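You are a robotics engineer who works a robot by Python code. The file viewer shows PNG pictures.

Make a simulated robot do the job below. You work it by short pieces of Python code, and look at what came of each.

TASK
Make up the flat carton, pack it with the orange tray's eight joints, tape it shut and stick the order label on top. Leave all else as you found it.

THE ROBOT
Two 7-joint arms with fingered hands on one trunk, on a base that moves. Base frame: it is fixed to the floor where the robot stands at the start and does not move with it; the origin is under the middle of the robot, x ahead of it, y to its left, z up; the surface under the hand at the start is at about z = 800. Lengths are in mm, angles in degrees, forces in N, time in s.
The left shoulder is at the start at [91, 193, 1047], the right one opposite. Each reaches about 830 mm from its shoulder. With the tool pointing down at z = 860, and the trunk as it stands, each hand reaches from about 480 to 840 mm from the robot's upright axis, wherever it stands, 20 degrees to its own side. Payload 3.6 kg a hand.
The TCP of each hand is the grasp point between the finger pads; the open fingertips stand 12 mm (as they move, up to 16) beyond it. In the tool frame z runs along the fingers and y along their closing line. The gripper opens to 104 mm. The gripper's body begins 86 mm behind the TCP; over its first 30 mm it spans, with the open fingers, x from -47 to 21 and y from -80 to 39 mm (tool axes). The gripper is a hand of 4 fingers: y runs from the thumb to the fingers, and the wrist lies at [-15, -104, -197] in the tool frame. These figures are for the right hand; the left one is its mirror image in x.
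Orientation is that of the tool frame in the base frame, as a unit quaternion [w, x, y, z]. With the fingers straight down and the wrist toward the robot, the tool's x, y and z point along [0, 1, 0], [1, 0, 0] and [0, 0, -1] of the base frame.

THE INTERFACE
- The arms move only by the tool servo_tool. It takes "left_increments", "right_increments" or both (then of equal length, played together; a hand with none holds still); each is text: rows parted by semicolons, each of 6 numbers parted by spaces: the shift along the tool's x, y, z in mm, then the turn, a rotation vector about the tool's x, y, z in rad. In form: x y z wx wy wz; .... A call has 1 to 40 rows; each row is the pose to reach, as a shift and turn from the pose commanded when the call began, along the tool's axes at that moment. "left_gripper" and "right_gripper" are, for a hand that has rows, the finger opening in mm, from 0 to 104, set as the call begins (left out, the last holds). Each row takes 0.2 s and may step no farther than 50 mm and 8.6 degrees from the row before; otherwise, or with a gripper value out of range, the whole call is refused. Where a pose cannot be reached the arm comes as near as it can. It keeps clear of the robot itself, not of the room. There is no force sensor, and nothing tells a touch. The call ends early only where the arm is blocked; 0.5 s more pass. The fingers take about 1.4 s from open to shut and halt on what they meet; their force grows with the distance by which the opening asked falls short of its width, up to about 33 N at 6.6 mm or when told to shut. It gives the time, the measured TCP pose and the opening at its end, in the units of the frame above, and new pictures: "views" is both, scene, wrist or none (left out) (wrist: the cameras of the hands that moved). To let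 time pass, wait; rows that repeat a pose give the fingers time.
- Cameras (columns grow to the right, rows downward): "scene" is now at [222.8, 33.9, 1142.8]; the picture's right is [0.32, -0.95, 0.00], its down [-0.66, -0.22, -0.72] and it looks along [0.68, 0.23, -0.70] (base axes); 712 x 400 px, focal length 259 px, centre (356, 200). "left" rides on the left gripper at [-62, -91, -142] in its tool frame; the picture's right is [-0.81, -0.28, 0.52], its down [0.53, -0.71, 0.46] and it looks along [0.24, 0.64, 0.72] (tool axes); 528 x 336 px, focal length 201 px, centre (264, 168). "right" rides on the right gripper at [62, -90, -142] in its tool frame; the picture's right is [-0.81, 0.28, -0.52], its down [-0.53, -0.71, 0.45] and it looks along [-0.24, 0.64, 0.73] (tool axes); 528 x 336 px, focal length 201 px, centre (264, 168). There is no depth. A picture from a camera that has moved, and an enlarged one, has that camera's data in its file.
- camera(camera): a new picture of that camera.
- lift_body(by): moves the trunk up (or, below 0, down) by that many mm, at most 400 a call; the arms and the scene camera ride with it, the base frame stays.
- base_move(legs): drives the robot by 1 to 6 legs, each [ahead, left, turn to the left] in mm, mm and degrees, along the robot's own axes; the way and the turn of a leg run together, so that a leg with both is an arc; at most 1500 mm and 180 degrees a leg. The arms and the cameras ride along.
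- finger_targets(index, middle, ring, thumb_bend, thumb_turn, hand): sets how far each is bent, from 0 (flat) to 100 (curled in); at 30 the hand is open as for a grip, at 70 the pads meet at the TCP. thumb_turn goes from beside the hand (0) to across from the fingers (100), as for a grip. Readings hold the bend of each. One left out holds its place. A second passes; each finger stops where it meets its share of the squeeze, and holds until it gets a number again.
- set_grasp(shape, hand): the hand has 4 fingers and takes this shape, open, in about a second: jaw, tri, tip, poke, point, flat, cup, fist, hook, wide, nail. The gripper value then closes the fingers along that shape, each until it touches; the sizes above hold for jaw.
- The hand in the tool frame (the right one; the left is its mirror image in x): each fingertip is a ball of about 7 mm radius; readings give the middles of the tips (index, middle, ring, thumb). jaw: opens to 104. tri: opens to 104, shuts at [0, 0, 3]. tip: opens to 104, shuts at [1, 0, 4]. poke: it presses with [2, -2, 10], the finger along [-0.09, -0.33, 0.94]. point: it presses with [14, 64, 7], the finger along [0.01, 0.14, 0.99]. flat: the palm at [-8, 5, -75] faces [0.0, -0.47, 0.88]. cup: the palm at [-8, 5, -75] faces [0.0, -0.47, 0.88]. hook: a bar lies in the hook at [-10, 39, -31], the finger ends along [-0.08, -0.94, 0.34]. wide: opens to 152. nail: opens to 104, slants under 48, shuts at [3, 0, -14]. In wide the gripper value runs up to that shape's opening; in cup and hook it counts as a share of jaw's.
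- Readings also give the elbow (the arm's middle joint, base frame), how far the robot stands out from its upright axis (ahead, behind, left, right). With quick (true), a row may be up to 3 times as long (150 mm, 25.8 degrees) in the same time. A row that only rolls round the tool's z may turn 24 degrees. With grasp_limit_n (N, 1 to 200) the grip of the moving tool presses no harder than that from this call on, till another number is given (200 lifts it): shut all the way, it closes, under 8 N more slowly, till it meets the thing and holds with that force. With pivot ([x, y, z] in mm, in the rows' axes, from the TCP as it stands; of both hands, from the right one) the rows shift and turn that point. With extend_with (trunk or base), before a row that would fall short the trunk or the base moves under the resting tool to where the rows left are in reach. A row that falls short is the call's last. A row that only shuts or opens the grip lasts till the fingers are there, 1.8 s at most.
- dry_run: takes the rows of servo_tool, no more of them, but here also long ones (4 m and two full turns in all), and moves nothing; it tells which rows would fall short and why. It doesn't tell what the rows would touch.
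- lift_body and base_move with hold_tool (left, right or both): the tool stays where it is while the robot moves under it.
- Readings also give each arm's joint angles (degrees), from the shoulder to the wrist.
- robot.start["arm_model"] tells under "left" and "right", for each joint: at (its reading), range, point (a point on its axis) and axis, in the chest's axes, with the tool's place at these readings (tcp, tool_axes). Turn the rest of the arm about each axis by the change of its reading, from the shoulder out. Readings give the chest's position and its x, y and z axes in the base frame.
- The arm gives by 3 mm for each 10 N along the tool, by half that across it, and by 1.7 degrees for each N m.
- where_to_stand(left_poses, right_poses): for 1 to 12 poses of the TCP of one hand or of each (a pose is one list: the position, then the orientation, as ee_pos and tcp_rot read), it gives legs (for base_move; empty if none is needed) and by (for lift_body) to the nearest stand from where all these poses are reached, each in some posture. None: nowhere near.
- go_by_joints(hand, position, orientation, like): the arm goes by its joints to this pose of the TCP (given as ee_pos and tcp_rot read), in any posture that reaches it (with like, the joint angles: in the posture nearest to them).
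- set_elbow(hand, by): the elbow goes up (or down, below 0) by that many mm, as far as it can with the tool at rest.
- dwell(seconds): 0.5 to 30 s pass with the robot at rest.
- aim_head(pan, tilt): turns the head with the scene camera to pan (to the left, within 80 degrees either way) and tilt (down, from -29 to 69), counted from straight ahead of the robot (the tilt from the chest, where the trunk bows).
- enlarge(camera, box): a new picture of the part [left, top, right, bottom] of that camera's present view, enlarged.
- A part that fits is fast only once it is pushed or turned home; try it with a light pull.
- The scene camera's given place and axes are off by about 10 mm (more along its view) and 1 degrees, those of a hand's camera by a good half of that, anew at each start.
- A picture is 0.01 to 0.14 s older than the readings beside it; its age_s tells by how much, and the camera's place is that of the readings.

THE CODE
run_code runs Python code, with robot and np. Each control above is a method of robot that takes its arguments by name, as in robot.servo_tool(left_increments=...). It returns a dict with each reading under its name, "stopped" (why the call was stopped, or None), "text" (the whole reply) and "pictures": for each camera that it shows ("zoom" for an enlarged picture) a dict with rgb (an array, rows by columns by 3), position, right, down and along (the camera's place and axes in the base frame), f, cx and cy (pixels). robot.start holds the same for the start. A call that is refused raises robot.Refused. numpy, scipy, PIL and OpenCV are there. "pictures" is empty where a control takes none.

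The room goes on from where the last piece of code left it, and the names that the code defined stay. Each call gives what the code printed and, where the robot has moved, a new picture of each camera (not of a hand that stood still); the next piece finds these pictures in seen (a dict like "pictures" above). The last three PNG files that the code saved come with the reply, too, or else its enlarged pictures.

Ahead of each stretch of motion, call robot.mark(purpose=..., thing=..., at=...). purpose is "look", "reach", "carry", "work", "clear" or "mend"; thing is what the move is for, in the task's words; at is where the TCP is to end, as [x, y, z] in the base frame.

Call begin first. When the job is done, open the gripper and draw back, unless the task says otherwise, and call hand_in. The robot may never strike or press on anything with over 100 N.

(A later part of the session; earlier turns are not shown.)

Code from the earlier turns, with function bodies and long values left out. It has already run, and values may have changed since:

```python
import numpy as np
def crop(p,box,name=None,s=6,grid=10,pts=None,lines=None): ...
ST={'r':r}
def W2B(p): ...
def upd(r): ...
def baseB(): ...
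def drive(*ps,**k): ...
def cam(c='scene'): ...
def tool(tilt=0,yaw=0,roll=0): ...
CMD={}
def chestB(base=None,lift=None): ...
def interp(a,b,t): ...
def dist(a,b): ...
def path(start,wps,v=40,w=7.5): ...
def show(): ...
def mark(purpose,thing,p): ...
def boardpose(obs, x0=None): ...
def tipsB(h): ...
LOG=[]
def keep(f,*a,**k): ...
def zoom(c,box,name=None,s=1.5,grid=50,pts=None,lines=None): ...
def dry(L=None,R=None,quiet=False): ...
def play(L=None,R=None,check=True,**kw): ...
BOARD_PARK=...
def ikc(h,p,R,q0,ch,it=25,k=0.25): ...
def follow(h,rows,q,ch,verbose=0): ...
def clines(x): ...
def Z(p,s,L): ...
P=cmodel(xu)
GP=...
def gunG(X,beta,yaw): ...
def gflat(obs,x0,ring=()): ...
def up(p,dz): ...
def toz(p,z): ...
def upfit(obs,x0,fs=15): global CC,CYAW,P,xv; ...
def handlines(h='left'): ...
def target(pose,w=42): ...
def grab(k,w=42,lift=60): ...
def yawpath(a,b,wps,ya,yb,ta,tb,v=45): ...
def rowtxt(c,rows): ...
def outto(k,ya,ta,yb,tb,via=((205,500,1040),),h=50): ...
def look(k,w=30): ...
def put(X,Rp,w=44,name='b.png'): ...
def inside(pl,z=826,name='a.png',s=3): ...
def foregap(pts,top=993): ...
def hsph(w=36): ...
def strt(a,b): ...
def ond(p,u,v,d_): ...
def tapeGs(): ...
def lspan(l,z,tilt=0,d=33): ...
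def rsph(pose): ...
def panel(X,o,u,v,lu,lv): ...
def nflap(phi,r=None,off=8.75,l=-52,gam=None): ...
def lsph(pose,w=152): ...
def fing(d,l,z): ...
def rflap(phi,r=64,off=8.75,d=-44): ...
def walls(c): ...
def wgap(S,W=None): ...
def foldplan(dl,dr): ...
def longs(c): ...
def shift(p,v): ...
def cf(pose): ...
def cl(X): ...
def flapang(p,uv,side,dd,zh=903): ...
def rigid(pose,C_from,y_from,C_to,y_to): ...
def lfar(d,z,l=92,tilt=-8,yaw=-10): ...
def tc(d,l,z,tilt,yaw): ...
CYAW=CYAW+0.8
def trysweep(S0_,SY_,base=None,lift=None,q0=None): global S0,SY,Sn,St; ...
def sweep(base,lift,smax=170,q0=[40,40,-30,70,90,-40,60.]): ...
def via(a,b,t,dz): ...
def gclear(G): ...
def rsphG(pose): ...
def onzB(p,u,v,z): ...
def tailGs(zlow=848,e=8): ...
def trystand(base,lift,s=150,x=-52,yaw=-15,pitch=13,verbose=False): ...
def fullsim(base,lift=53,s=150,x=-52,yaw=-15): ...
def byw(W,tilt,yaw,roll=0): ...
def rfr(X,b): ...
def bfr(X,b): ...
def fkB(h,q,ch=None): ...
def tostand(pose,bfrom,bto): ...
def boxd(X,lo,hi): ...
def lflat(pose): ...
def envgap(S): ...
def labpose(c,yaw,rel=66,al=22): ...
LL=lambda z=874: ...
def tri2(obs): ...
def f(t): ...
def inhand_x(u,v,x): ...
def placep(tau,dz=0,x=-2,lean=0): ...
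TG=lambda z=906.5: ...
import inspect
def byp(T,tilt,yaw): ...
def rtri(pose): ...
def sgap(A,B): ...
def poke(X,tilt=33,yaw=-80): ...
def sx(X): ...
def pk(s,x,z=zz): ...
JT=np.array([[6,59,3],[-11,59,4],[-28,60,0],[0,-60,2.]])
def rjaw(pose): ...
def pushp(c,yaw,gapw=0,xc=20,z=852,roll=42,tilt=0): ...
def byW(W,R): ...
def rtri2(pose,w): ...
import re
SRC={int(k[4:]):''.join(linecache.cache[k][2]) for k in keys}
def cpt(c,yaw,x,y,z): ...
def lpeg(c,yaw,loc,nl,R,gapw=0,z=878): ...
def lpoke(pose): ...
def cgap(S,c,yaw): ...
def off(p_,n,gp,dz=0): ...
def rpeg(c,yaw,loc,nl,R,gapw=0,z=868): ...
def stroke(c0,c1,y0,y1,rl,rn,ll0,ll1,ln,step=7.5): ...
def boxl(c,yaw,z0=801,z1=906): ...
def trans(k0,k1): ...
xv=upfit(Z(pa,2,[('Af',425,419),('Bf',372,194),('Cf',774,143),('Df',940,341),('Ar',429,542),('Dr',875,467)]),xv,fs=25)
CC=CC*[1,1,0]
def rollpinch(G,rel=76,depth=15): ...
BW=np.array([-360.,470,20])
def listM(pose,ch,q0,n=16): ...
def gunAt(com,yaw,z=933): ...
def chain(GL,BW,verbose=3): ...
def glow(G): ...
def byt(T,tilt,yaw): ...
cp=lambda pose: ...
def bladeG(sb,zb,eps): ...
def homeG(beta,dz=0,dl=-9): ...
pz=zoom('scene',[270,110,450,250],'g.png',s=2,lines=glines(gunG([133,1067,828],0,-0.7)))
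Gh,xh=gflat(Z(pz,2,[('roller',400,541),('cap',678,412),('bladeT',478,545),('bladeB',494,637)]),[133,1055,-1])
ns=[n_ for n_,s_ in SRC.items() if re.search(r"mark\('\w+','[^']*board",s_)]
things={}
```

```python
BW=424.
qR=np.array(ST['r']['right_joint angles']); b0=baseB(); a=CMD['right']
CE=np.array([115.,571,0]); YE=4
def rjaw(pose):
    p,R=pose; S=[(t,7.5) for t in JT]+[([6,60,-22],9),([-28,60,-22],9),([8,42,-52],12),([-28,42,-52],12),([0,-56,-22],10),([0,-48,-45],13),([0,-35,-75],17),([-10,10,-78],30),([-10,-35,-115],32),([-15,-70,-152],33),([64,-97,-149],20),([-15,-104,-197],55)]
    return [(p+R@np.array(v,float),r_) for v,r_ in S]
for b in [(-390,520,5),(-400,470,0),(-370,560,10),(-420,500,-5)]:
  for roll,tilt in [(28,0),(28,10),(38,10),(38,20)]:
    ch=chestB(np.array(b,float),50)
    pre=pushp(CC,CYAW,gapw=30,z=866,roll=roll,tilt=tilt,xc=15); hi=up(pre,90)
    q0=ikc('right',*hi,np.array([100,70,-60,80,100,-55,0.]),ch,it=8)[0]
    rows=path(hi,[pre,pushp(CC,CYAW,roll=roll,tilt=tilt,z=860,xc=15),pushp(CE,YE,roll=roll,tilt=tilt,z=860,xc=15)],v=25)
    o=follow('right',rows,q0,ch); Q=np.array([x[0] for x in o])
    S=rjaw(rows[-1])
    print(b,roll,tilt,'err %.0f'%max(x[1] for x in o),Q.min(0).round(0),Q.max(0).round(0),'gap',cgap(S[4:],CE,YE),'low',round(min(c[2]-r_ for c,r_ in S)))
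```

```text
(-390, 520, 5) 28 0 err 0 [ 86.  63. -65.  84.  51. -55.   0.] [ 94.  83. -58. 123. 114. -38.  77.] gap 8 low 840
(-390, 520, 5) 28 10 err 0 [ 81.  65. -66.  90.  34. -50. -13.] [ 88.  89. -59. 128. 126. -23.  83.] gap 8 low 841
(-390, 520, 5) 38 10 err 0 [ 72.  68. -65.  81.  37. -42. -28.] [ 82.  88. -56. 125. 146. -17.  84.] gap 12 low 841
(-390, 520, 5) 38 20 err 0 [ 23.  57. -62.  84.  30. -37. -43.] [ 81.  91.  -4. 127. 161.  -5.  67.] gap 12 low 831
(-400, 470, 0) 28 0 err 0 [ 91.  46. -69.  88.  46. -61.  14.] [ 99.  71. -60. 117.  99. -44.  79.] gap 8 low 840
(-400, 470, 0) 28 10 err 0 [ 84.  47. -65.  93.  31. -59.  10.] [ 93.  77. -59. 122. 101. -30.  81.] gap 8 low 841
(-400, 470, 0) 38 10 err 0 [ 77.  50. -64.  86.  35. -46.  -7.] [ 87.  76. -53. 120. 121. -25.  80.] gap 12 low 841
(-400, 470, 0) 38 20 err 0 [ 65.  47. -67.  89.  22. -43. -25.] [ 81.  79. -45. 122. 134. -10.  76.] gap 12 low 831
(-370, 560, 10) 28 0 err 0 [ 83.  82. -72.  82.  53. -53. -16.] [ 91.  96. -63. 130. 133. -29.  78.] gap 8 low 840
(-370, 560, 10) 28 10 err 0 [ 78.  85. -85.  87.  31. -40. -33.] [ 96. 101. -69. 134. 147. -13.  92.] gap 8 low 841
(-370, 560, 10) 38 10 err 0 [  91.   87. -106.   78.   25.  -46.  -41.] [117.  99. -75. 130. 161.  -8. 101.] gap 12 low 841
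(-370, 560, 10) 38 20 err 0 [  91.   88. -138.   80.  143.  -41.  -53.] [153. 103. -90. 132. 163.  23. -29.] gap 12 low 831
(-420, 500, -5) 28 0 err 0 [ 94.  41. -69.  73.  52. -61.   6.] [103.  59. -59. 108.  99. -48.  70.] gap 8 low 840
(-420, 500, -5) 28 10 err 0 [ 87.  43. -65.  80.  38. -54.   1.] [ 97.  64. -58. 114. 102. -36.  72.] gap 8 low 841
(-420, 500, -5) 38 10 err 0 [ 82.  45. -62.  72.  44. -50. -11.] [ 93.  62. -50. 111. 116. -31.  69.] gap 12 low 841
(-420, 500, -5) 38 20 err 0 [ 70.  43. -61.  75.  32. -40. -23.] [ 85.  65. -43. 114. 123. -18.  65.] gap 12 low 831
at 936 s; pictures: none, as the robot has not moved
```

```python
BS=np.array([-400.,470,0]); roll,tilt=35,5
pre=pushp(CC,CYAW,gapw=30,z=866,roll=roll,tilt=tilt,xc=15); hi=shift(pre,[-10,0,115]); ride=tostand(hi,BS,b0); print(ride[0].round(0))
R1=path(a,[shift(a,[0,-2,60])+(30,),(a[0]+[-15,-30,125],interp(a,ride,0.3)[1]),ride],v=45,w=8.2)
o1=follow('right',R1,qR,chestB(),verbose=2)
mark('clear','tape gun',R1[3][0])
play(None,R1)
mark('reach','packed carton',pre[0])
keep(drive,[-352,635,42],BS); upd(robot.set_grasp(shape='jaw',hand='right')); show(); print(ST['r']['right_fingertips'])
r=upd(robot.aim_head(pan=2,tilt=40))
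pa=zoom('scene',[150,90,590,320],'a.png',s=2,lines=clines(xv)[:6]+boxl(CE,YE))
```

```text
[310. 888. 981.]
   0 [ 355. 1055.  859.] err 0 0 q [ 89.  41. -43.  55. 115. -46. -83.] elb [177. 646. 970.] wr [370. 861. 970.]
   2 [ 355. 1054.  899.] err 0 0 q [ 92.  43. -43.  59. 112. -47. -76.] elb [183. 640. 985.] wr [ 370.  860. 1010.]
   4 [ 345. 1035.  943.] err 0 0 q [ 96.  49. -47.  69. 106. -46. -50.] elb [ 193.  613. 1009.] wr [ 358.  846. 1061.]
   6 [ 335. 1003.  967.] err 0 0 q [ 98.  56. -50.  77. 103. -48. -26.] elb [ 198.  581. 1027.] wr [ 349.  819. 1093.]
   8 [325. 957. 973.] err 0 0 q [ 97.  64. -50.  84. 103. -50.  -7.] elb [ 194.  539. 1040.] wr [ 342.  779. 1107.]
   10 [315. 911. 979.] err 0 0 q [ 96.  72. -50.  89. 105. -53.   9.] elb [ 186.  501. 1054.] wr [ 338.  738. 1119.]
   11 [310. 888. 981.] err 0 0 q [ 95.  75. -50.  91. 107. -55.  16.] elb [ 180.  483. 1062.] wr [ 337.  718. 1125.]
legs [[-47.2, 14.6, -7.67], [-106.3, -140.0, -42.0]] -> base [-402.12  473.37   -0.52]
  cmd of left changed by [ 0.24 -0.82 -1.81] 0.1 deg
left [-361.91  749.3   350.7 ] off [-0.12  1.08  1.61] 0.1 deg w 0.1 q [ 39.  37. -95.  62.  32. -32.  45.] elb [-286.  827.  828.]
right [168.73 141.84 982.7 ] off [0.74 1.42 0.27] 0.1 deg w 98.1 q [100.  77. -57.  91. 110. -53.  15.] elb [-227.  -19. 1072.]
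base [-402.12  473.37   -0.52] lift 51.0 t 942.2
[[5.9, 57.9, 3.4], [-11.1, 59.2, 3.8], [-28.4, 57.2, 1.2], [-0.5, -59.1, 1.7]]
at 944 s; pictures: scene, right, left, a.png
```

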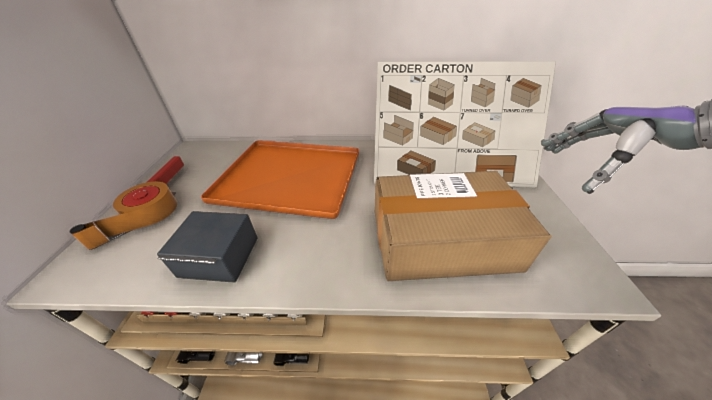

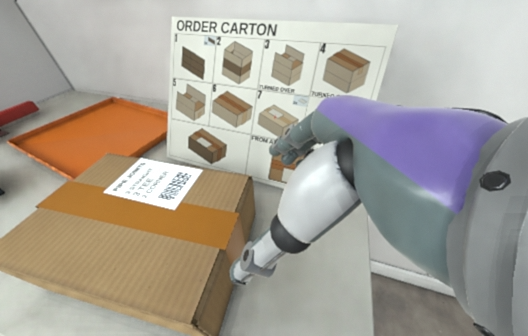

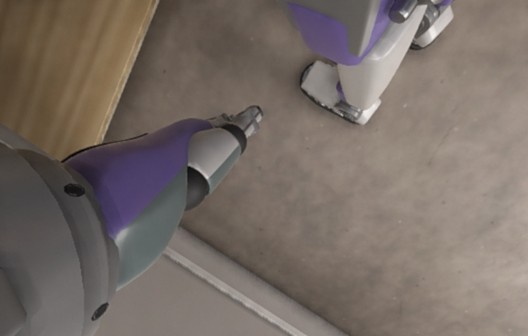

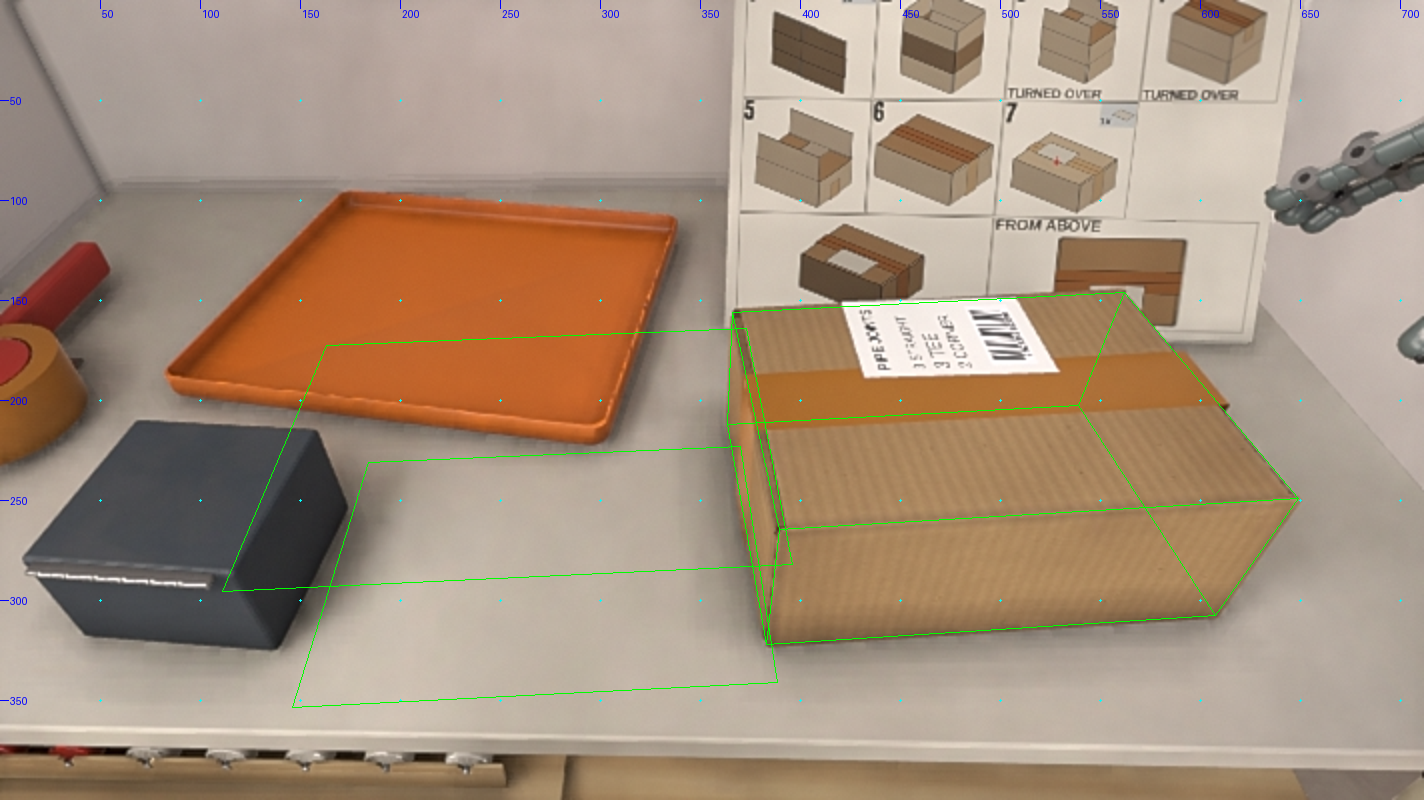

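```python
print(CC,CYAW,CE,YE,BOARD_PARK)
show()
```

```text
[155.19 316.74   0.  ] 4.954822861775091 [115. 571.   0.] 4 [ 486.91  235.75 1064.16   -1.74   29.87    0.37]
left [-361.88  749.21  350.7 ] off [-0.08  0.98  1.61] 0.1 deg w 0.1 q [ 39.  37. -95.  62.  32. -32.  45.] elb [-286.  827.  828.]
right [168.76 141.75 982.7 ] off [0.77 1.32 0.27] 0.1 deg w 97.8 q [100.  77. -57.  91. 110. -53.  15.] elb [-227.  -19. 1072.]
base [-402.12  473.37   -0.52] lift 51.0 t 943.5
at 944 s; pictures: none, as the robot has not moved
```

```python
roll,tilt=35,5
pre=pushp(CC,CYAW,gapw=30,z=866,roll=roll,tilt=tilt,xc=15)
con=pushp(CC,CYAW,z=860,roll=roll,tilt=tilt,xc=15)
end=pushp(CE,YE,z=860,roll=roll,tilt=tilt,xc=15)
print(pre[0],con[0],end[0],dist(CMD['right'],pre))
rows=path(CMD['right'],[(pre[0]+[0,0,45],pre[1],35),(*pre,25),(*con,12),(*end,25)])
print(len(rows),[cgap(rjaw(r),CC,CYAW) for r in rows[:10]])
dry(None,rows)
p=cam('scene'); 
crop(p,(0,0,712,400),'s.png',2,50,None,list(boxl(CC,CYAW))+list(boxl(CE,YE)))
```

```text
[185.32 146.29 866.37] [182.73 176.18 860.37] [140.19 430.   860.37] (np.float64(117.4912378865187), np.float64(0.635578589871743))
19 [53, 37, 30, 30, 30, 20, 10, 0, -10, -13]
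every row is in reach
at 946 s; pictures: scene, s.png
```

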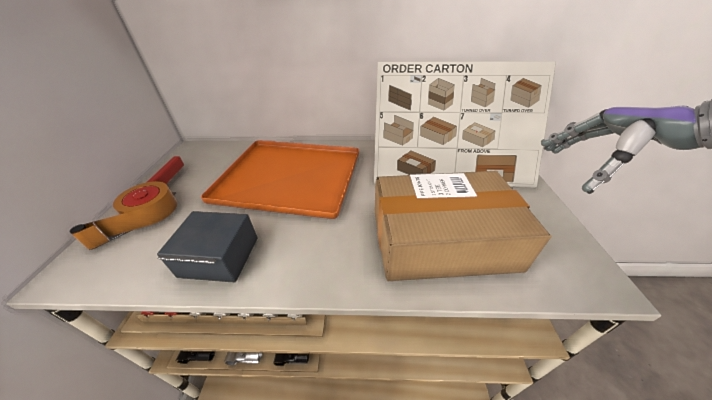

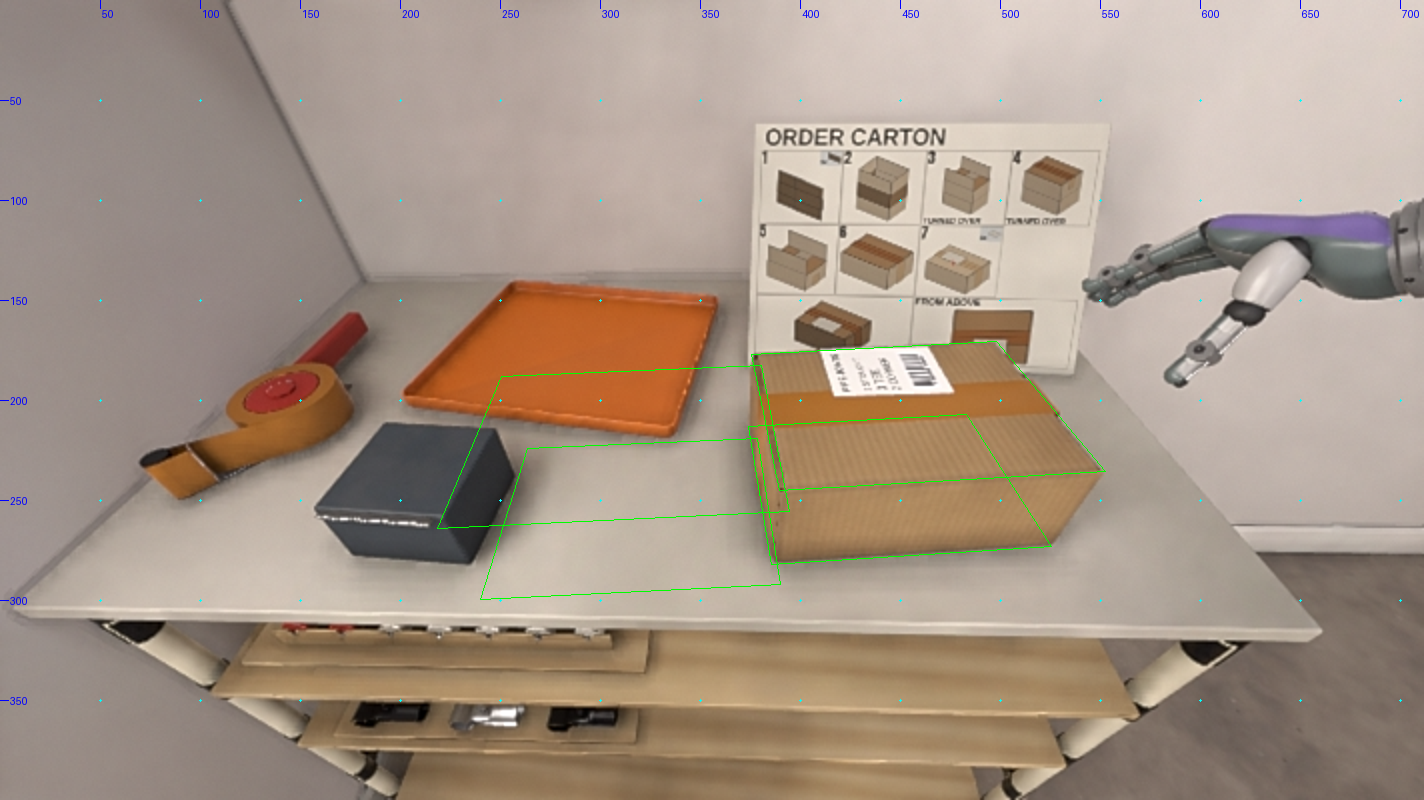

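```python
mid=interp(con,end,1-32/257)
mark('reach','carton',con[0])
play(None,path(CMD['right'],[(pre[0]+[0,0,45],pre[1],35),(*pre,25),(*con,12)]))
mark('work','carton',mid[0])
play(None,path(CMD['right'],[(*interp(con,mid,0.06),14),(*mid,24)]))
show()
p=cam('scene'); crop(p,(100,100,600,350),'s.png',3,25,None,list(boxl(CE,YE)))
```

```text
left [-361.88  749.21  350.8 ] off [-0.08  0.98  1.71] 0.1 deg w 0.1 q [ 39.  37. -95.  61.  32. -32.  45.] elb [-288.  830.  829.]
right [146.24 396.48 861.2 ] off [ 0.76 -1.92  0.83] 0.3 deg w 91.9 q [ 90.  54. -68. 117.  48. -45.  76.] elb [-147.   40.  998.]
base [-402.12  473.37   -0.52] lift 51.0 t 950.1
at 950 s; pictures: scene, right, s.png
```

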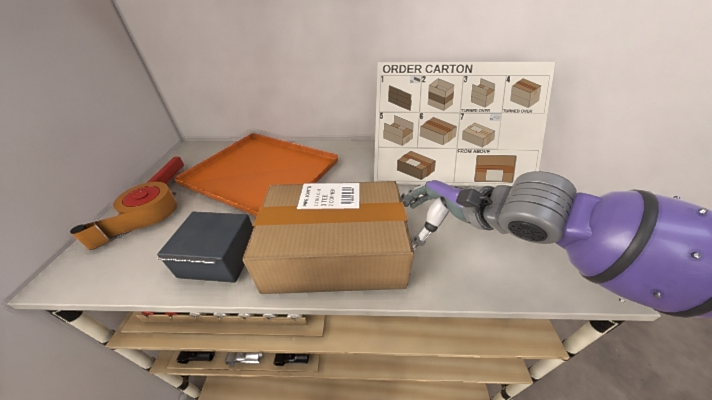

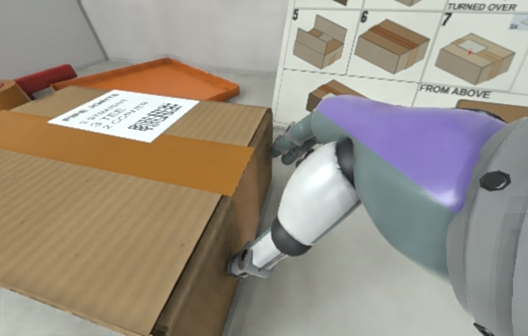

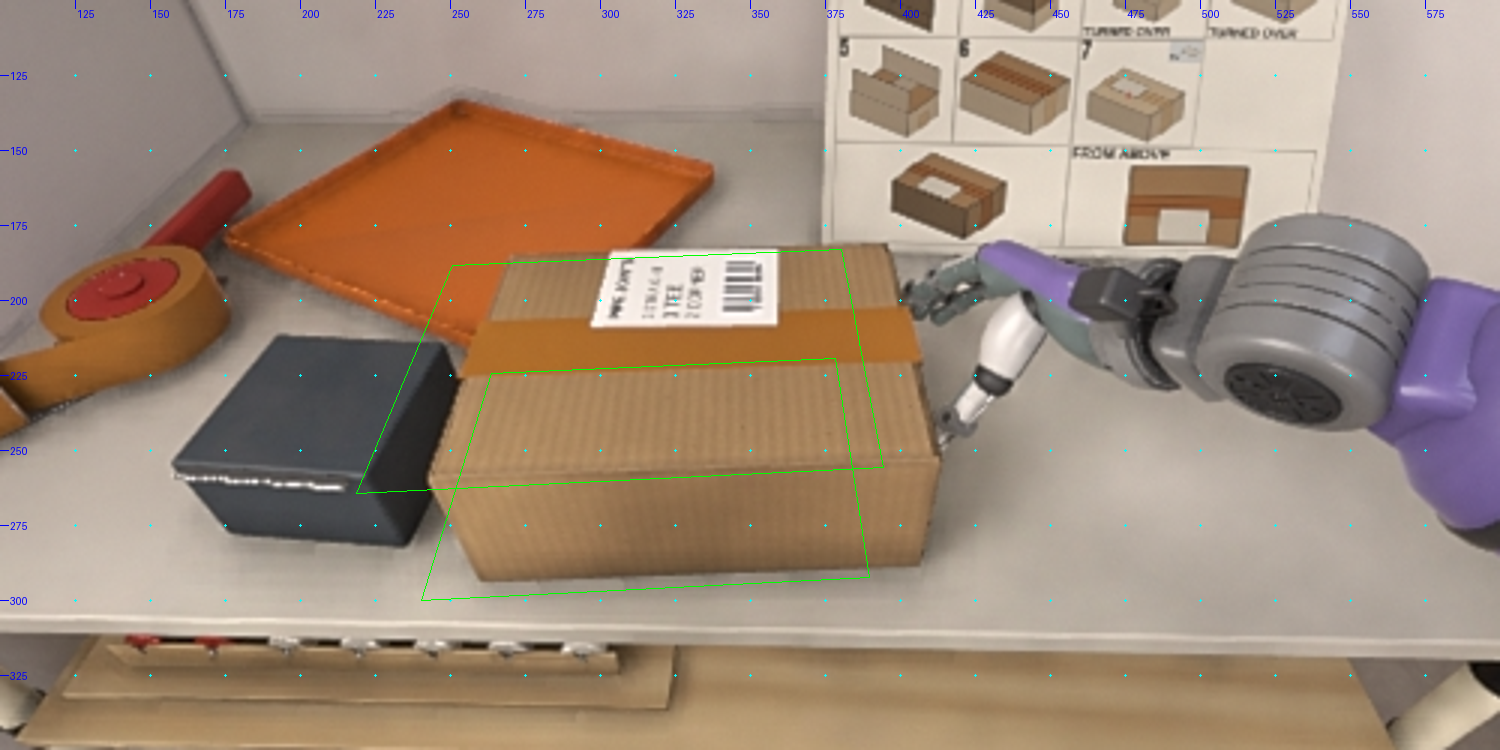

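```python
pt1=zoom('scene',[150,110,370,240],'t.png',1.5,50)
print(pt1['rgb'].shape)
ps=cam('scene')
for n,(u,v) in dict(BL=(257,141),BR=(358,149),FR=(337,215),FL=(202,198)).items(): print('before',n,onzB(ps,u,v,818))
for n,(u,v) in dict(BL=(253,133.5),BR=(337.5,155),FL=(175,179)).items(): print('now',n,onzB(ps,u,v,818))
print([ (k) for k,v in (SRC.items() if isinstance(SRC,dict) else enumerate(SRC)) if 'tray' in v.lower() and 'onzB' in v][:20])
print(xv)
pr=cam('right'); crop(pr,(0,0,300,200),'r.png',4,25)
```

```text
(400, 712, 3)
before BL [564.32 836.69 818.  ]
before BR [508.99 499.07 818.  ]
before FR [212.21 541.08 818.  ]
before FL [270.68 881.44 818.  ]
now BL [619.18 868.27 818.  ]
now BR [473.32 560.59 818.  ]
now FL [350.34 994.95 818.  ]
[441]
[ 54.36 437.87 904.93  -3.88  89.79   3.9   90.39  -0.99   0.01  -0.49  -0.35  90.    90.    90.    90.  ]
at 952 s; pictures: t.png, r.png
```

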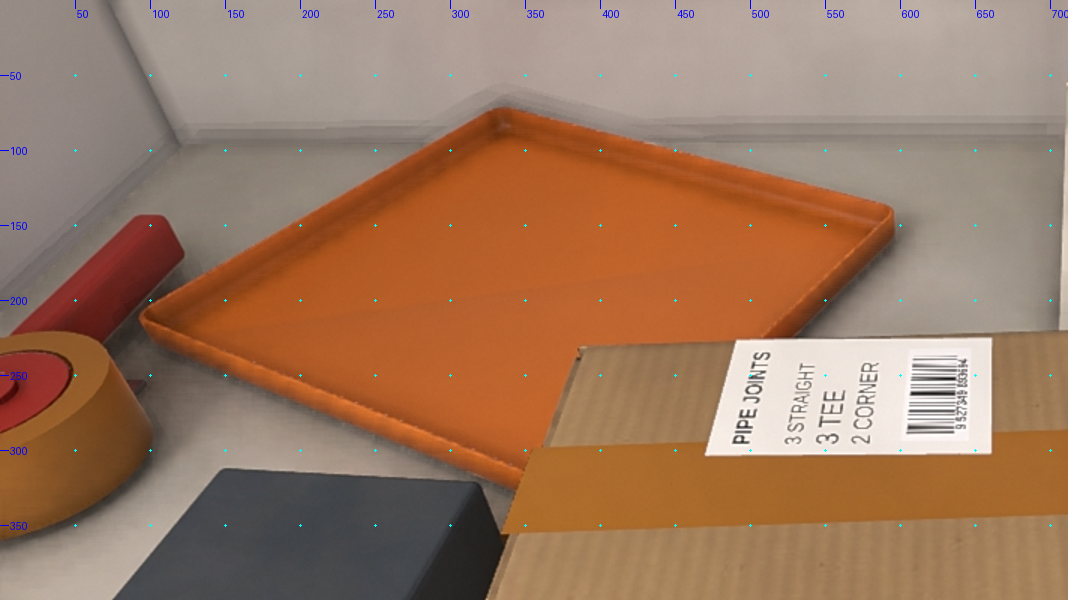

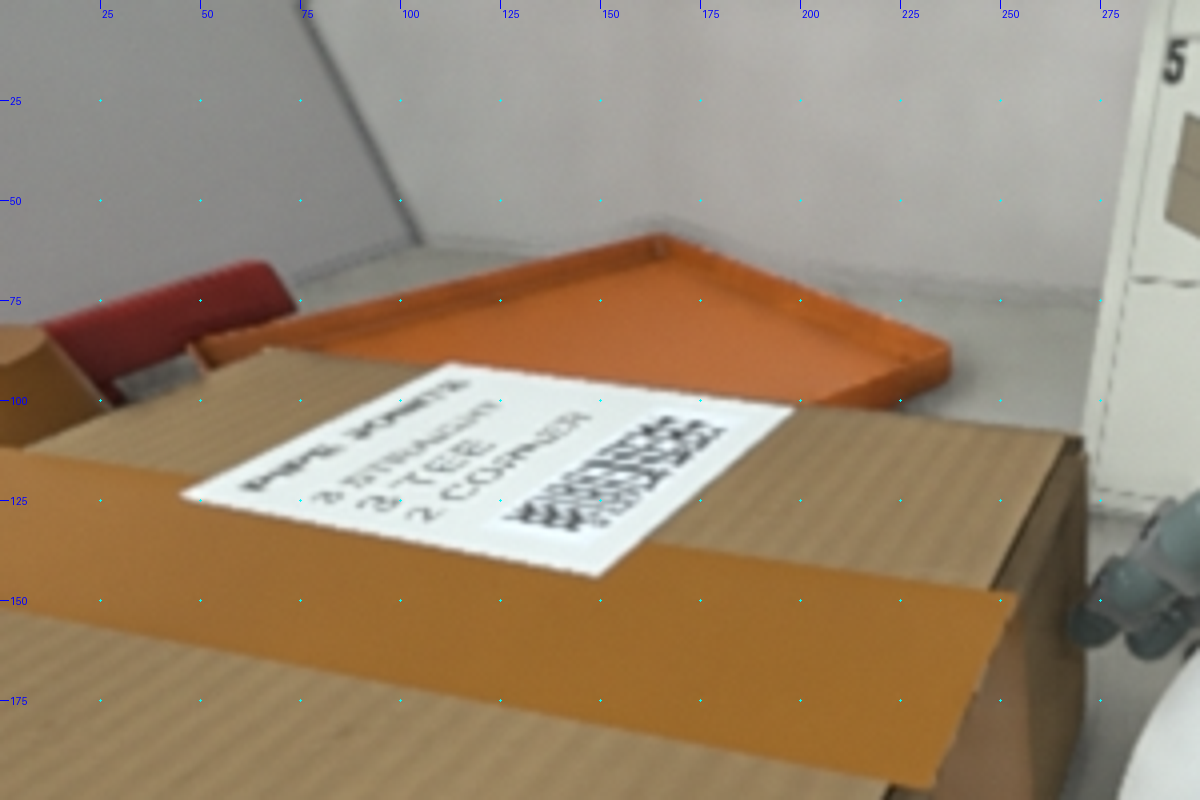

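```python
pc1=zoom('scene',[220,165,440,300],'c.png',2,25)
pg1=zoom('scene',[60,130,270,290],'g.png',2,25)
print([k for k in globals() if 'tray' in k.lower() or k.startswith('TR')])
print(SRC[441][:1500])
```

```text
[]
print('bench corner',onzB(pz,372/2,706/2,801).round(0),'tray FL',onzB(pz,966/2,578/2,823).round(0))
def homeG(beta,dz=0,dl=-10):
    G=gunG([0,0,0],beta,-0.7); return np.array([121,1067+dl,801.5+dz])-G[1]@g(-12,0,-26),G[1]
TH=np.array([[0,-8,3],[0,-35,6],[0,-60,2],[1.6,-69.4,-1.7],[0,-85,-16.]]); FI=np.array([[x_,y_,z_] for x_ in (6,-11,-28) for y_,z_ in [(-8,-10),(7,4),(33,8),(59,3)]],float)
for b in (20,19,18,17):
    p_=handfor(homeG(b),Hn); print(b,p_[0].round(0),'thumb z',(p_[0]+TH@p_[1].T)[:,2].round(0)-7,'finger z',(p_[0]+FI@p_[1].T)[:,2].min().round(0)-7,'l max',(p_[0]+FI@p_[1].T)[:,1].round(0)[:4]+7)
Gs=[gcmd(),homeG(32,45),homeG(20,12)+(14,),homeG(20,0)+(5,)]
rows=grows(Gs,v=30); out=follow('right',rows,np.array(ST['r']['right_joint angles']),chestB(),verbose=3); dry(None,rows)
at 952 s; pictures: c.png, g.png
```

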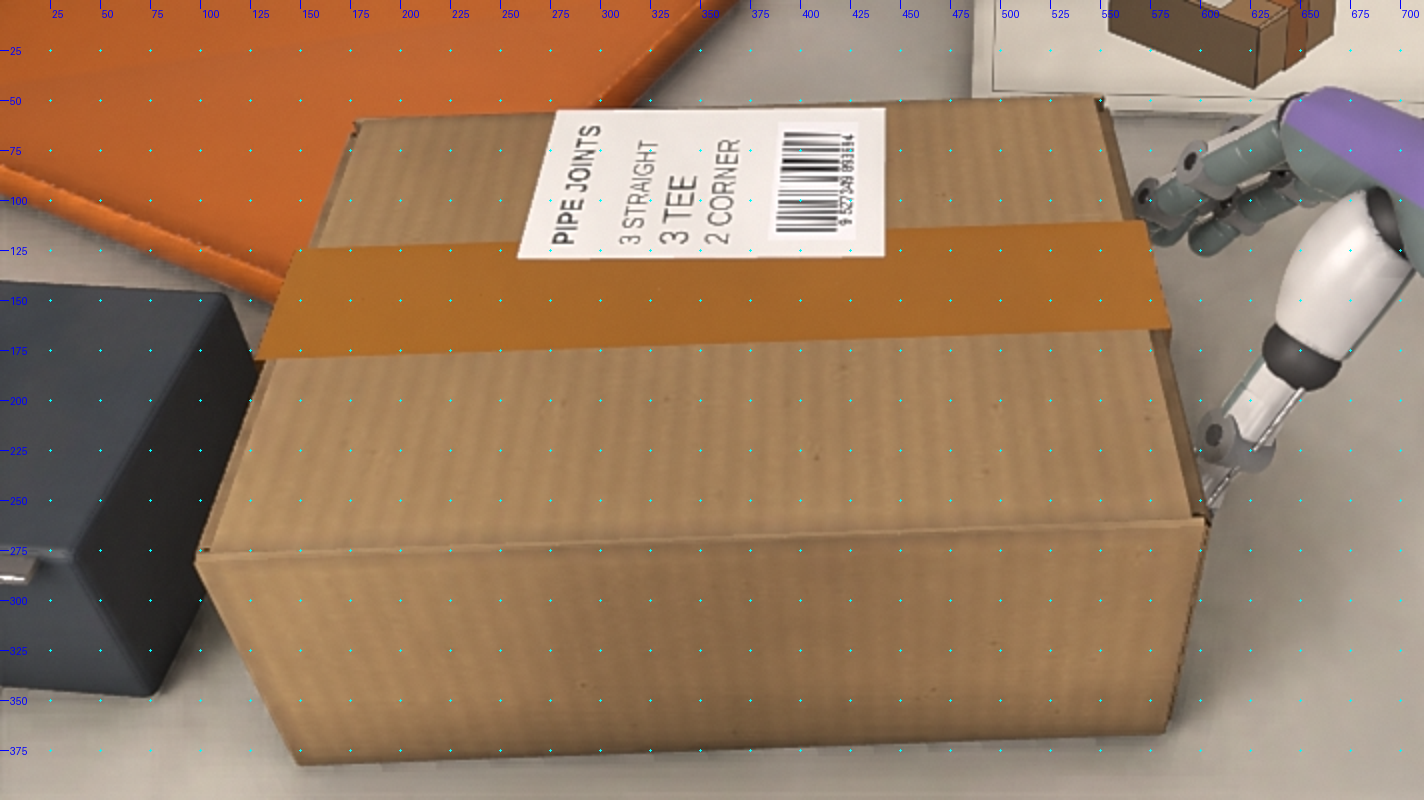

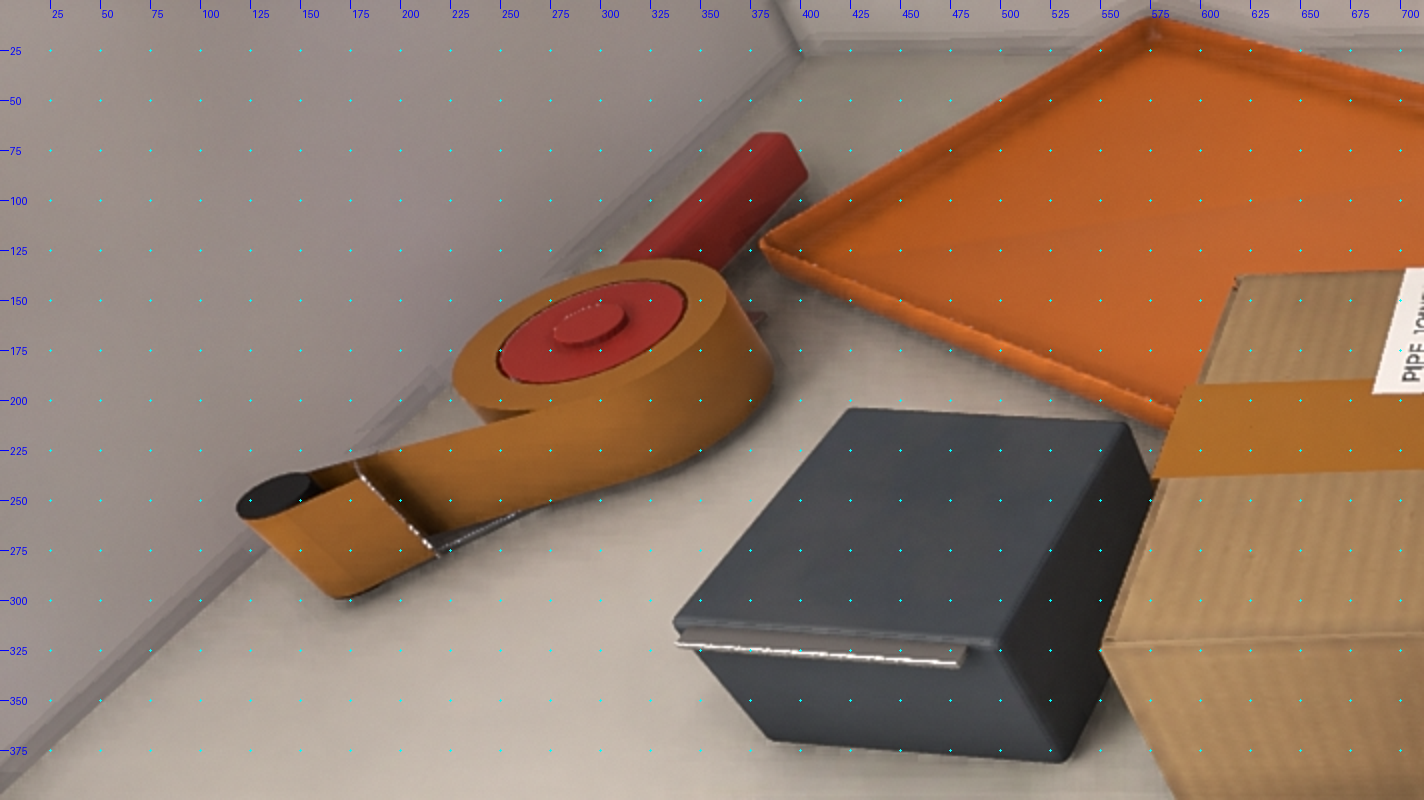

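```python
xv0=xv.copy(); xv0[:2]+=[-25,220]
upfit(Z(pc1,2,[('Af',195,560),('Bf',355,120),('Cf',1104,96),('Df',1212,518),('Ar',297,766),('Dr',1165,732)]),xv0,fs=25); CC=CC*[1,1,0]
print(CC,CYAW,{k:P[k].round(0) for k in ['Ar','Br','Cr','Dr']})
for z in (818,823,826):
    c={n:onzB(pt1,u/1.5,v/1.5,z) for n,(u,v) in dict(BL=(500,106),BR=(895,207),FL=(137,315)).items()}
    print(z,{k:v.round(0) for k,v in c.items()},'FR',(c['FL']+c['BR']-c['BL']).round(0),np.linalg.norm(c['BL']-c['BR']).round(),np.linalg.norm(c['BL']-c['FL']).round(), np.dot(c['BL']-c['BR'],c['BL']-c['FL'])/340/300)
    print('  before',{n:onzB(ps,u,v,z).round(0) for n,(u,v) in dict(BL=(256.5,140.5),BR=(359,148.5),FR=(337.5,212.5),FL=(202,196.5)).items()})
print('wall',onzB(pt1,700/1.5,143/1.5,801),onzB(pt1,250/1.5,143/1.5,801))
print('BR bottom',onzB(pt1,893/1.5,240/1.5,801),'FL bottom',onzB(pt1,150/1.5,343/1.5,801))
print('handle end',onzB(pg1,808/2,175/2,815),onzB(pg1,725/2,268/2,815),'roll',onzB(pg1,773/2,375/2,805),'prn',onzB(pg1,1065/2,762/2,801),onzB(pg1,1127/2,423/2,873))
print(tipsB('right'))
```

```text
pos [ 25.09 663.2  905.24] rot [-2.6  89.84  2.69] theta 89.7 front [-1.  0. -0. -0.] rear [90. 90. 90. 90.] res mm 2.4
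[]
{'Af': array([ 25., 663., 905.]), 'Bf': array([205., 673., 906.]), 'Cf': array([220., 413., 905.]), 'Df': array([ 40., 404., 905.])} [122.6 538.3 905.3] 3.4
[122.59 538.26   0.  ] 3.3665236141363875 {'Ar': array([ 25., 663., 804.]), 'Br': array([205., 673., 805.]), 'Cr': array([220., 413., 804.]), 'Dr': array([ 41., 404., 804.])}
818 {'BL': array([623., 871., 818.]), 'BR': array([474., 558., 818.]), 'FL': array([ 354., 1000.,  818.])} FR [205. 687. 818.] 346.0 299.0 -0.0005645557480816292
  before {'BL': array([568., 839., 818.]), 'BR': array([512., 496., 818.]), 'FR': array([220., 541., 818.]), 'FL': array([276., 884., 818.])}
823 {'BL': array([613., 866., 823.]), 'BR': array([466., 558., 823.]), 'FL': array([347., 993., 823.])} FR [200. 685. 823.] 342.0 295.0 -0.0005508319638589883
  before {'BL': array([558., 835., 823.]), 'BR': array([503., 496., 823.]), 'FR': array([215., 540., 823.]), 'FL': array([271., 879., 823.])}
826 {'BL': array([607., 863., 826.]), 'BR': array([461., 557., 826.]), 'FL': array([343., 990., 826.])} FR [197. 683. 826.] 340.0 293.0 -0.0005426787482814974
  before {'BL': array([553., 832., 826.]), 'BR': array([498., 496., 826.]), 'FR': array([212., 539., 826.]), 'FL': array([267., 876., 826.])}
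wall [595.34 715.05 801.  ] [ 598.66 1059.73  801.  ]
BR bottom [460.88 559.84 801.  ] FL bottom [348.75 997.27 801.  ]
handle end [ 424.31 1010.53  815.  ] [ 333.58 1007.28  815.  ] roll [258.91 943.97 805.  ] prn [ 49.13 717.81 801.  ] [155.52 709.99 873.  ]
[[203.11 404.3  866.47]
 [206.2  391.18 856.74]
 [208.2  375.9  849.82]
 [ 89.67 397.08 855.62]]
at 952 s; pictures: none, as the robot has not moved
```

```python
def ab(y): y=np.radians(y); return np.array([-np.sin(y),np.cos(y),0]),np.array([np.cos(y),np.sin(y),0])
def traypts(FR,y):
    a,b=ab(y); FR=np.r_[FR[:2],823]; return dict(FR=FR,FL=FR+342*a,BL=FR+342*a+295*b,BR=FR+295*b)
TP=[((200,685),-25.5),((216,676),-21),((221,632),-16.5),((226,544),-9.5)]
def trayhand(FR,y,s=105,z=815,tilt=15,roll=0):
    a,b=ab(y); M=np.r_[FR[:2],z]+s*b+1.5*a; return M,tool(tilt,y+90,roll)
for FR_,y_ in TP: print({k:v[:2].round(0).tolist() for k,v in traypts(np.array(FR_,float),y_).items()},trayhand(FR_,y_)[0].round(0))
q0=np.array(ST['r']['right_joint angles'])
print(robot.start['arm_model']['right'])
for tl in (0,15,25):
    H=[trayhand(*t,tilt=tl) for t in TP]
    rows=path(CMD['right'],[(CMD['right'][0]+[0,-20,20],None),(np.array([170,400,960.]),None),(H[0][0]+[-20,-20,130],H[0][1]),H[0]]+H[1:],v=40)
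    print('tilt',tl,len(rows)); out=follow('right',rows,q0,chestB(),verbose=3)
```

```text
{'FR': [200.0, 685.0], 'FL': [347.0, 994.0], 'BL': [613.0, 867.0], 'BR': [466.0, 558.0]} [295. 641. 815.]
{'FR': [216.0, 676.0], 'FL': [339.0, 995.0], 'BL': [614.0, 890.0], 'BR': [491.0, 570.0]} [315. 640. 815.]
{'FR': [221.0, 632.0], 'FL': [318.0, 960.0], 'BL': [601.0, 876.0], 'BR': [504.0, 548.0]} [322. 604. 815.]
{'FR': [226.0, 544.0], 'FL': [282.0, 881.0], 'BL': [573.0, 833.0], 'BR': [517.0, 495.0]} [330. 528. 815.]
{'at': [133.7, 35.19, -53.62, 100.19, -111.11, 111.15, -126.54], 'range': [[-66.0, 170.0], [-23.0, 147.0], [-147.0, 147.0], [2.0, 144.0], [-164.0, 164.0], [-115.0, 115.0], [-172.0, 172.0]], 'point': [[20.0, -124.6, 0.0], [20.0, -192.6, 0.0], [75.3, -246.5, 52.8], [202.2, -353.2, 198.0], [202.4, -297.3, 276.8], [167.6, -150.5, 401.7], [220.1, -150.5, 385.2]], 'axis': [[0.0, -1.0, 0.0], [0.6908, 0.0, -0.723], [0.5909, -0.5762, 0.5646], [-0.8033, -0.4847, 0.346], [-0.1776, 0.7496, 0.6376], [-0.241, 0.5951, -0.7667], [0.954, -0.0001, -0.3]], 'slides': [False, False, False, False, False, False, False], 'tcp': [367.3, -135.5, 301.9], 'tool_axes': [[-0.0001, 1.0, -0.0004], [0.8137, 0.0003, 0.5813], [0.5813, -0.0003, -0.8137]]}
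tilt 0 22
   0 [145. 378. 880.] err 0 0 q [ 92.  58. -67. 118.  52. -45.  74.] elb [-153.   27. 1009.] wr [  31.  250. 1024.]
   3 [170. 400. 960.] err 0 0 q [103.  51. -64. 114.  62. -55.  72.] elb [-116.   48. 1035.] wr [  56.  272. 1103.]
   6 [202. 466. 956.] err 0 0 q [110.  36. -68.  97.  70. -56.  46.] elb [ -59.  113. 1045.] wr [ 116.  333. 1114.]
   9 [233. 533. 951.] err 0 0 q [115.  19. -71.  75.  80. -59.  16.] elb [ -19.  200. 1063.] wr [ 175.  406. 1126.]
   12 [265. 599. 946.] err 0 0 q [121.  -6. -70.  35.  89. -64. -21.] elb [ -12.  334. 1096.] wr [ 228.  490. 1139.]
   15 [285. 631. 880.] err 12 4 q [120. -18. -84.  13. 105. -55. -41.] elb [ -32.  401. 1083.] wr [ 230.  522. 1073.]
   18 [315. 640. 815.] err 35 9 q [113. -18. -83.  11. 105. -47. -50.] elb [ -36.  401. 1049.] wr [ 226.  516. 1006.]
   21 [330. 528. 815.] err 32 9 q [115.  -7. -90.  13. 121. -57. -71.] elb [ -17.  342. 1051.] wr [ 261.  413. 1011.]
tilt 15 21
   0 [145. 378. 880.] err 0 0 q [ 92.  58. -67. 118.  52. -45.  74.] elb [-153.   27. 1009.] wr [  31.  250. 1024.]
   3 [170. 400. 960.] err 0 0 q [103.  51. -64. 114.  62. -55.  72.] elb [-116.   48. 1035.] wr [  56.  272. 1103.]
   6 [205. 474. 955.] err 0 0 q [108.  37. -68.  99.  67. -50.  46.] elb [ -63.  110. 1036.] wr [ 111.  333. 1101.]
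   9 [240. 547. 950.] err 0 0 q [112.  21. -71.  78.  78. -48.  13.] elb [ -23.  191. 1047.] wr [ 168.  401. 1103.]
   12 [275. 621. 945.] err 0 0 q [116.  -2. -68.  43.  92. -53. -29.] elb [ -10.  310. 1069.] wr [ 223.  477. 1108.]
   15 [290. 636. 848.] err 1 0 q [112. -17. -62.  11.  98. -48. -56.] elb [ -31.  389. 1051.] wr [ 237.  492. 1011.]
   18 [322. 604. 815.] err 24 6 q [105. -15. -21.  12.  64. -53. -72.] elb [ -26.  365. 1031.] wr [246. 448. 978.]
   20 [330. 528. 815.] err 27 8 q [107.  -8. -18.  12.  67. -63. -82.] elb [ -17.  328. 1035.] wr [264. 374. 981.]
tilt 25 21
   0 [145. 378. 880.] err 0 0 q [ 92.  58. -67. 118.  52. -45.  74.] elb [-153.   27. 1009.] wr [  31.  250. 1024.]
   3 [170. 400. 960.] err 0 0 q [103.  51. -64. 114.  62. -55.  72.] elb [-116.   48. 1035.] wr [  56.  272. 1103.]
   6 [205. 474. 955.] err 0 0 q [106.  38. -68. 101.  63. -47.  48.] elb [ -69.  103. 1029.] wr [ 103.  328. 1090.]
   9 [240. 547. 950.] err 0 0 q [109.  24. -71.  83.  76. -40.  15.] elb [ -32.  173. 1034.] wr [ 156.  388. 1082.]
   12 [275. 621. 945.] err 0 0 q [111.   5. -67.  54.  94. -43. -30.] elb [ -12.  275. 1041.] wr [ 212.  454. 1080.]
   15 [290. 636. 848.] err 0 0 q [103.  -5. -62.  34.  99. -40. -52.] elb [ -25.  328. 1004.] wr [227. 469. 982.]
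   18 [322. 604. 815.] err 21 5 q [105. -10. -53.  12. 110. -49. -82.] elb [ -26.  354. 1020.] wr [246. 428. 953.]
   20 [330. 528. 815.] err 28 8 q [103.   3. -61.  25. 117. -54. -83.] elb [ -21.  284. 1004.] wr [257. 352. 956.]
at 952 s; pictures: none, as the robot has not moved
```

```python
ks=[k for k,v in (SRC.items() if isinstance(SRC,dict) else enumerate(SRC)) if 'BOARD_PARK' in v or 'boardpose(' in v]; print(ks)
b1=np.array([-305,375,8.])
s0=(np.array([165,385,965.]),CMD['right'][1]); s1=tostand(s0,baseB(),b1); print(s1[0])
qa=follow('right',path(CMD['right'],[s0]),q0,chestB())[-1][0]
for tl,rl in ((20,0),(20,-10),(28,0)):
    H=[trayhand(*t,tilt=tl,roll=rl) for t in TP]
    CE2=np.array([119,570,0.]); pre=pushp(CC,CYAW,gapw=25,z=866,roll=35,tilt=5,xc=15); con=pushp(CC,CYAW,z=860,roll=35,tilt=5,xc=15); end=pushp(CE2,3.5,z=860,roll=35,tilt=5,xc=15)
    rows=path(s1,[(H[0][0]+[-10,-30,110],H[0][1]),H[0]]+H[1:]+[(H[-1][0]+[-20,0,130],H[-1][1]),(pre[0]+[10,0,90],pre[1]),pre,con,end],v=40)
    print('tilt',tl,len(rows)); out=follow('right',rows,qa,chestB(b1,51),verbose=3)
    print([cgap(rjaw(r),CC,CYAW) for r in rows])
```

```text
[23, 25, 47, 59, 63, 65, 66, 161, 375]
[268.96 371.59 965.  ]
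tilt 20 35
   0 [271. 402. 960.] err 0 0 q [103.  50. -66. 112.  62. -53.  65.] elb [  46.    7. 1039.] wr [ 181.  255. 1103.]
   3 [277. 491. 945.] err 0 0 q [106.  35. -71. 102.  59. -48.  46.] elb [  86.   77. 1034.] wr [ 201.  338. 1088.]
   6 [283. 581. 930.] err 0 0 q [109.  20. -76.  87.  64. -42.  22.] elb [ 109.  160. 1041.] wr [ 221.  425. 1078.]
   9 [292. 631. 852.] err 0 0 q [104.   9. -80.  71.  65. -34.   7.] elb [ 102.  218. 1008.] wr [ 234.  475. 1001.]
   12 [322. 604. 815.] err 0 0 q [100.   7. -75.  54.  96. -36. -37.] elb [ 96. 227. 991.] wr [289. 440. 965.]
   15 [325. 528. 848.] err 0 0 q [100.  18. -68.  62. 103. -48. -48.] elb [ 98. 168. 995.] wr [312. 362. 997.]
   18 [310. 528. 945.] err 0 0 q [108.  21. -67.  71. 100. -52. -34.] elb [ 108.  151. 1040.] wr [ 297.  362. 1095.]
   21 [268. 486. 948.] err 0 0 q [106.  37. -71.  98.  82. -42.   9.] elb [  83.   69. 1038.] wr [ 225.  317. 1088.]
   24 [227. 443. 951.] err 0 0 q [102.  48. -69. 118.  59. -47.  51.] elb [  51.   16. 1032.] wr [ 152.  282. 1088.]
   27 [185. 400. 954.] err 0 0 q [ 97.  55. -63. 134.  47. -61.  83.] elb [  21.  -18. 1027.] wr [  83.  257. 1093.]
   30 [154. 372. 926.] err 10 2 q [ 88.  59. -60. 141.  41. -68.  97.] elb [  -2.  -33. 1010.] wr [  53.  244. 1072.]
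   33 [146. 397. 860.] err 0 0 q [ 75.  52. -63. 141.  21. -69. 100.] elb [-12. -12. 954.] wr [  30.  270. 1004.]
   34 [143. 429. 860.] err 0 0 q [ 76.  45. -65. 139.  19. -74. 100.] elb [  6.  21. 936.] wr [  27.  302. 1004.]
[43, 28, 20, 16, 16, 22, 31, 41, 38, 33, -4, -4, -4, 0, 10, 33, 63, 77, 77, 55, 35, 19, 13, 15, 18, 21, 26, 33, 40, 47, 28, 25, 24, -1, -10]
tilt 20 37
   0 [271. 398. 961.] err 0 0 q [103.  50. -66. 113.  61. -53.  66.] elb [  45.    5. 1040.] wr [ 178.  254. 1104.]
   3 [276. 478. 947.] err 0 0 q [106.  37. -71. 106.  55. -51.  50.] elb [  83.   69. 1036.] wr [ 188.  332. 1092.]
   6 [282. 558. 934.] err 0 0 q [109.  23. -77.  94.  53. -46.  32.] elb [ 106.  140. 1043.] wr [ 198.  412. 1082.]
   9 [289. 621. 888.] err 0 0 q [108.  12. -82.  81.  52. -39.  17.] elb [ 109.  204. 1031.] wr [ 207.  476. 1038.]
   12 [315. 640. 815.] err 0 0 q [105.   4. -88.  61.  70. -25.  -5.] elb [ 100.  243. 1011.] wr [245. 489. 965.]
   15 [330. 528. 815.] err 0 0 q [100.  20. -77.  66. 102. -35. -51.] elb [ 96. 155. 994.] wr [291. 367. 965.]
   18 [315. 528. 912.] err 0 0 q [109.  24. -77.  78.  97. -40. -35.] elb [ 105.  134. 1043.] wr [ 276.  367. 1062.]
   21 [284. 502. 947.] err 0 0 q [113.  34. -79.  94.  84. -37.  -3.] elb [  94.   86. 1062.] wr [ 232.  339. 1091.]
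   24 [246. 463. 950.] err 0 0 q [109.  44. -77. 112.  61. -41.  38.] elb [  68.   35. 1052.] wr [ 172.  304. 1088.]
   27 [208. 424. 953.] err 0 0 q [103.  51. -70. 127.  48. -53.  69.] elb [  40.   -0. 1038.] wr [ 113.  275. 1090.]
   30 [170. 385. 955.] err 0 0 q [ 98.  58. -65. 140.  44. -66.  94.] elb [  14.  -28. 1036.] wr [  59.  252. 1096.]
   33 [151. 372. 896.] err 9 1 q [ 84.  59. -63. 141.  34. -65.  99.] elb [-11. -36. 998.] wr [  48.  244. 1040.]
   36 [143. 429. 860.] err 0 0 q [ 78.  45. -67. 139.  19. -74. 102.] elb [ 10.  19. 943.] wr [  27.  302. 1004.]
[45, 29, 21, 16, 15, 19, 26, 35, 40, 34, 20, -17, -17, -17, -17, -8, 17, 49, 75, 80, 60, 41, 24, 12, 12, 14, 17, 21, 27, 33, 40, 47, 28, 25, 24, -1, -10]
tilt 28 35
   0 [271. 402. 960.] err 0 0 q [102.  50. -66. 113.  61. -52.  66.] elb [  44.    5. 1037.] wr [ 178.  253. 1100.]
   3 [277. 491. 945.] err 0 0 q [103.  37. -71. 105.  54. -44.  49.] elb [  80.   69. 1025.] wr [ 193.  331. 1076.]
   6 [283. 581. 930.] err 0 0 q [107.  23. -77.  91.  57. -34.  27.] elb [ 104.  143. 1029.] wr [ 212.  410. 1056.]
   9 [292. 631. 852.] err 0 0 q [102.  12. -83.  75.  59. -23.  13.] elb [100. 198. 998.] wr [226. 458. 977.]
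   12 [322. 604. 815.] err 0 0 q [ 98.  10. -77.  57. 109. -27. -48.] elb [ 93. 208. 981.] wr [284. 422. 940.]
   15 [325. 528. 848.] err 0 0 q [ 97.  20. -68.  63. 113. -42. -57.] elb [ 91. 153. 982.] wr [309. 343. 973.]
   18 [310. 528. 945.] err 0 0 q [106.  25. -68.  74. 108. -44. -40.] elb [ 102.  131. 1028.] wr [ 294.  343. 1070.]
   21 [268. 486. 948.] err 0 0 q [108.  40. -78. 100.  84. -30.  10.] elb [  77.   53. 1047.] wr [ 219.  304. 1069.]
   24 [227. 443. 951.] err 0 0 q [104.  50. -73. 120.  54. -41.  57.] elb [  46.    6. 1039.] wr [ 146.  276. 1075.]
   27 [185. 400. 954.] err 0 0 q [ 99.  57. -67. 135.  44. -58.  86.] elb [  19.  -22. 1034.] wr [  80.  255. 1088.]
   30 [154. 372. 926.] err 10 2 q [ 91.  60. -63. 141.  41. -67.  99.] elb [  -1.  -35. 1018.] wr [  53.  244. 1072.]
   33 [146. 397. 860.] err 0 0 q [ 77.  53. -65. 141.  21. -68. 102.] elb [ -9. -13. 961.] wr [  30.  270. 1004.]
   34 [143. 429. 860.] err 0 0 q [ 78.  45. -67. 139.  19. -74. 102.] elb [ 10.  19. 943.] wr [  27.  302. 1004.]
[42, 26, 17, 13, 15, 23, 32, 38, 36, 12, -20, -20, -20, -12, 13, 21, 47, 76, 76, 55, 34, 16, 8, 11, 14, 18, 24, 31, 39, 47, 28, 25, 24, -1, -10]
at 952 s; pictures: none, as the robot has not moved
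```

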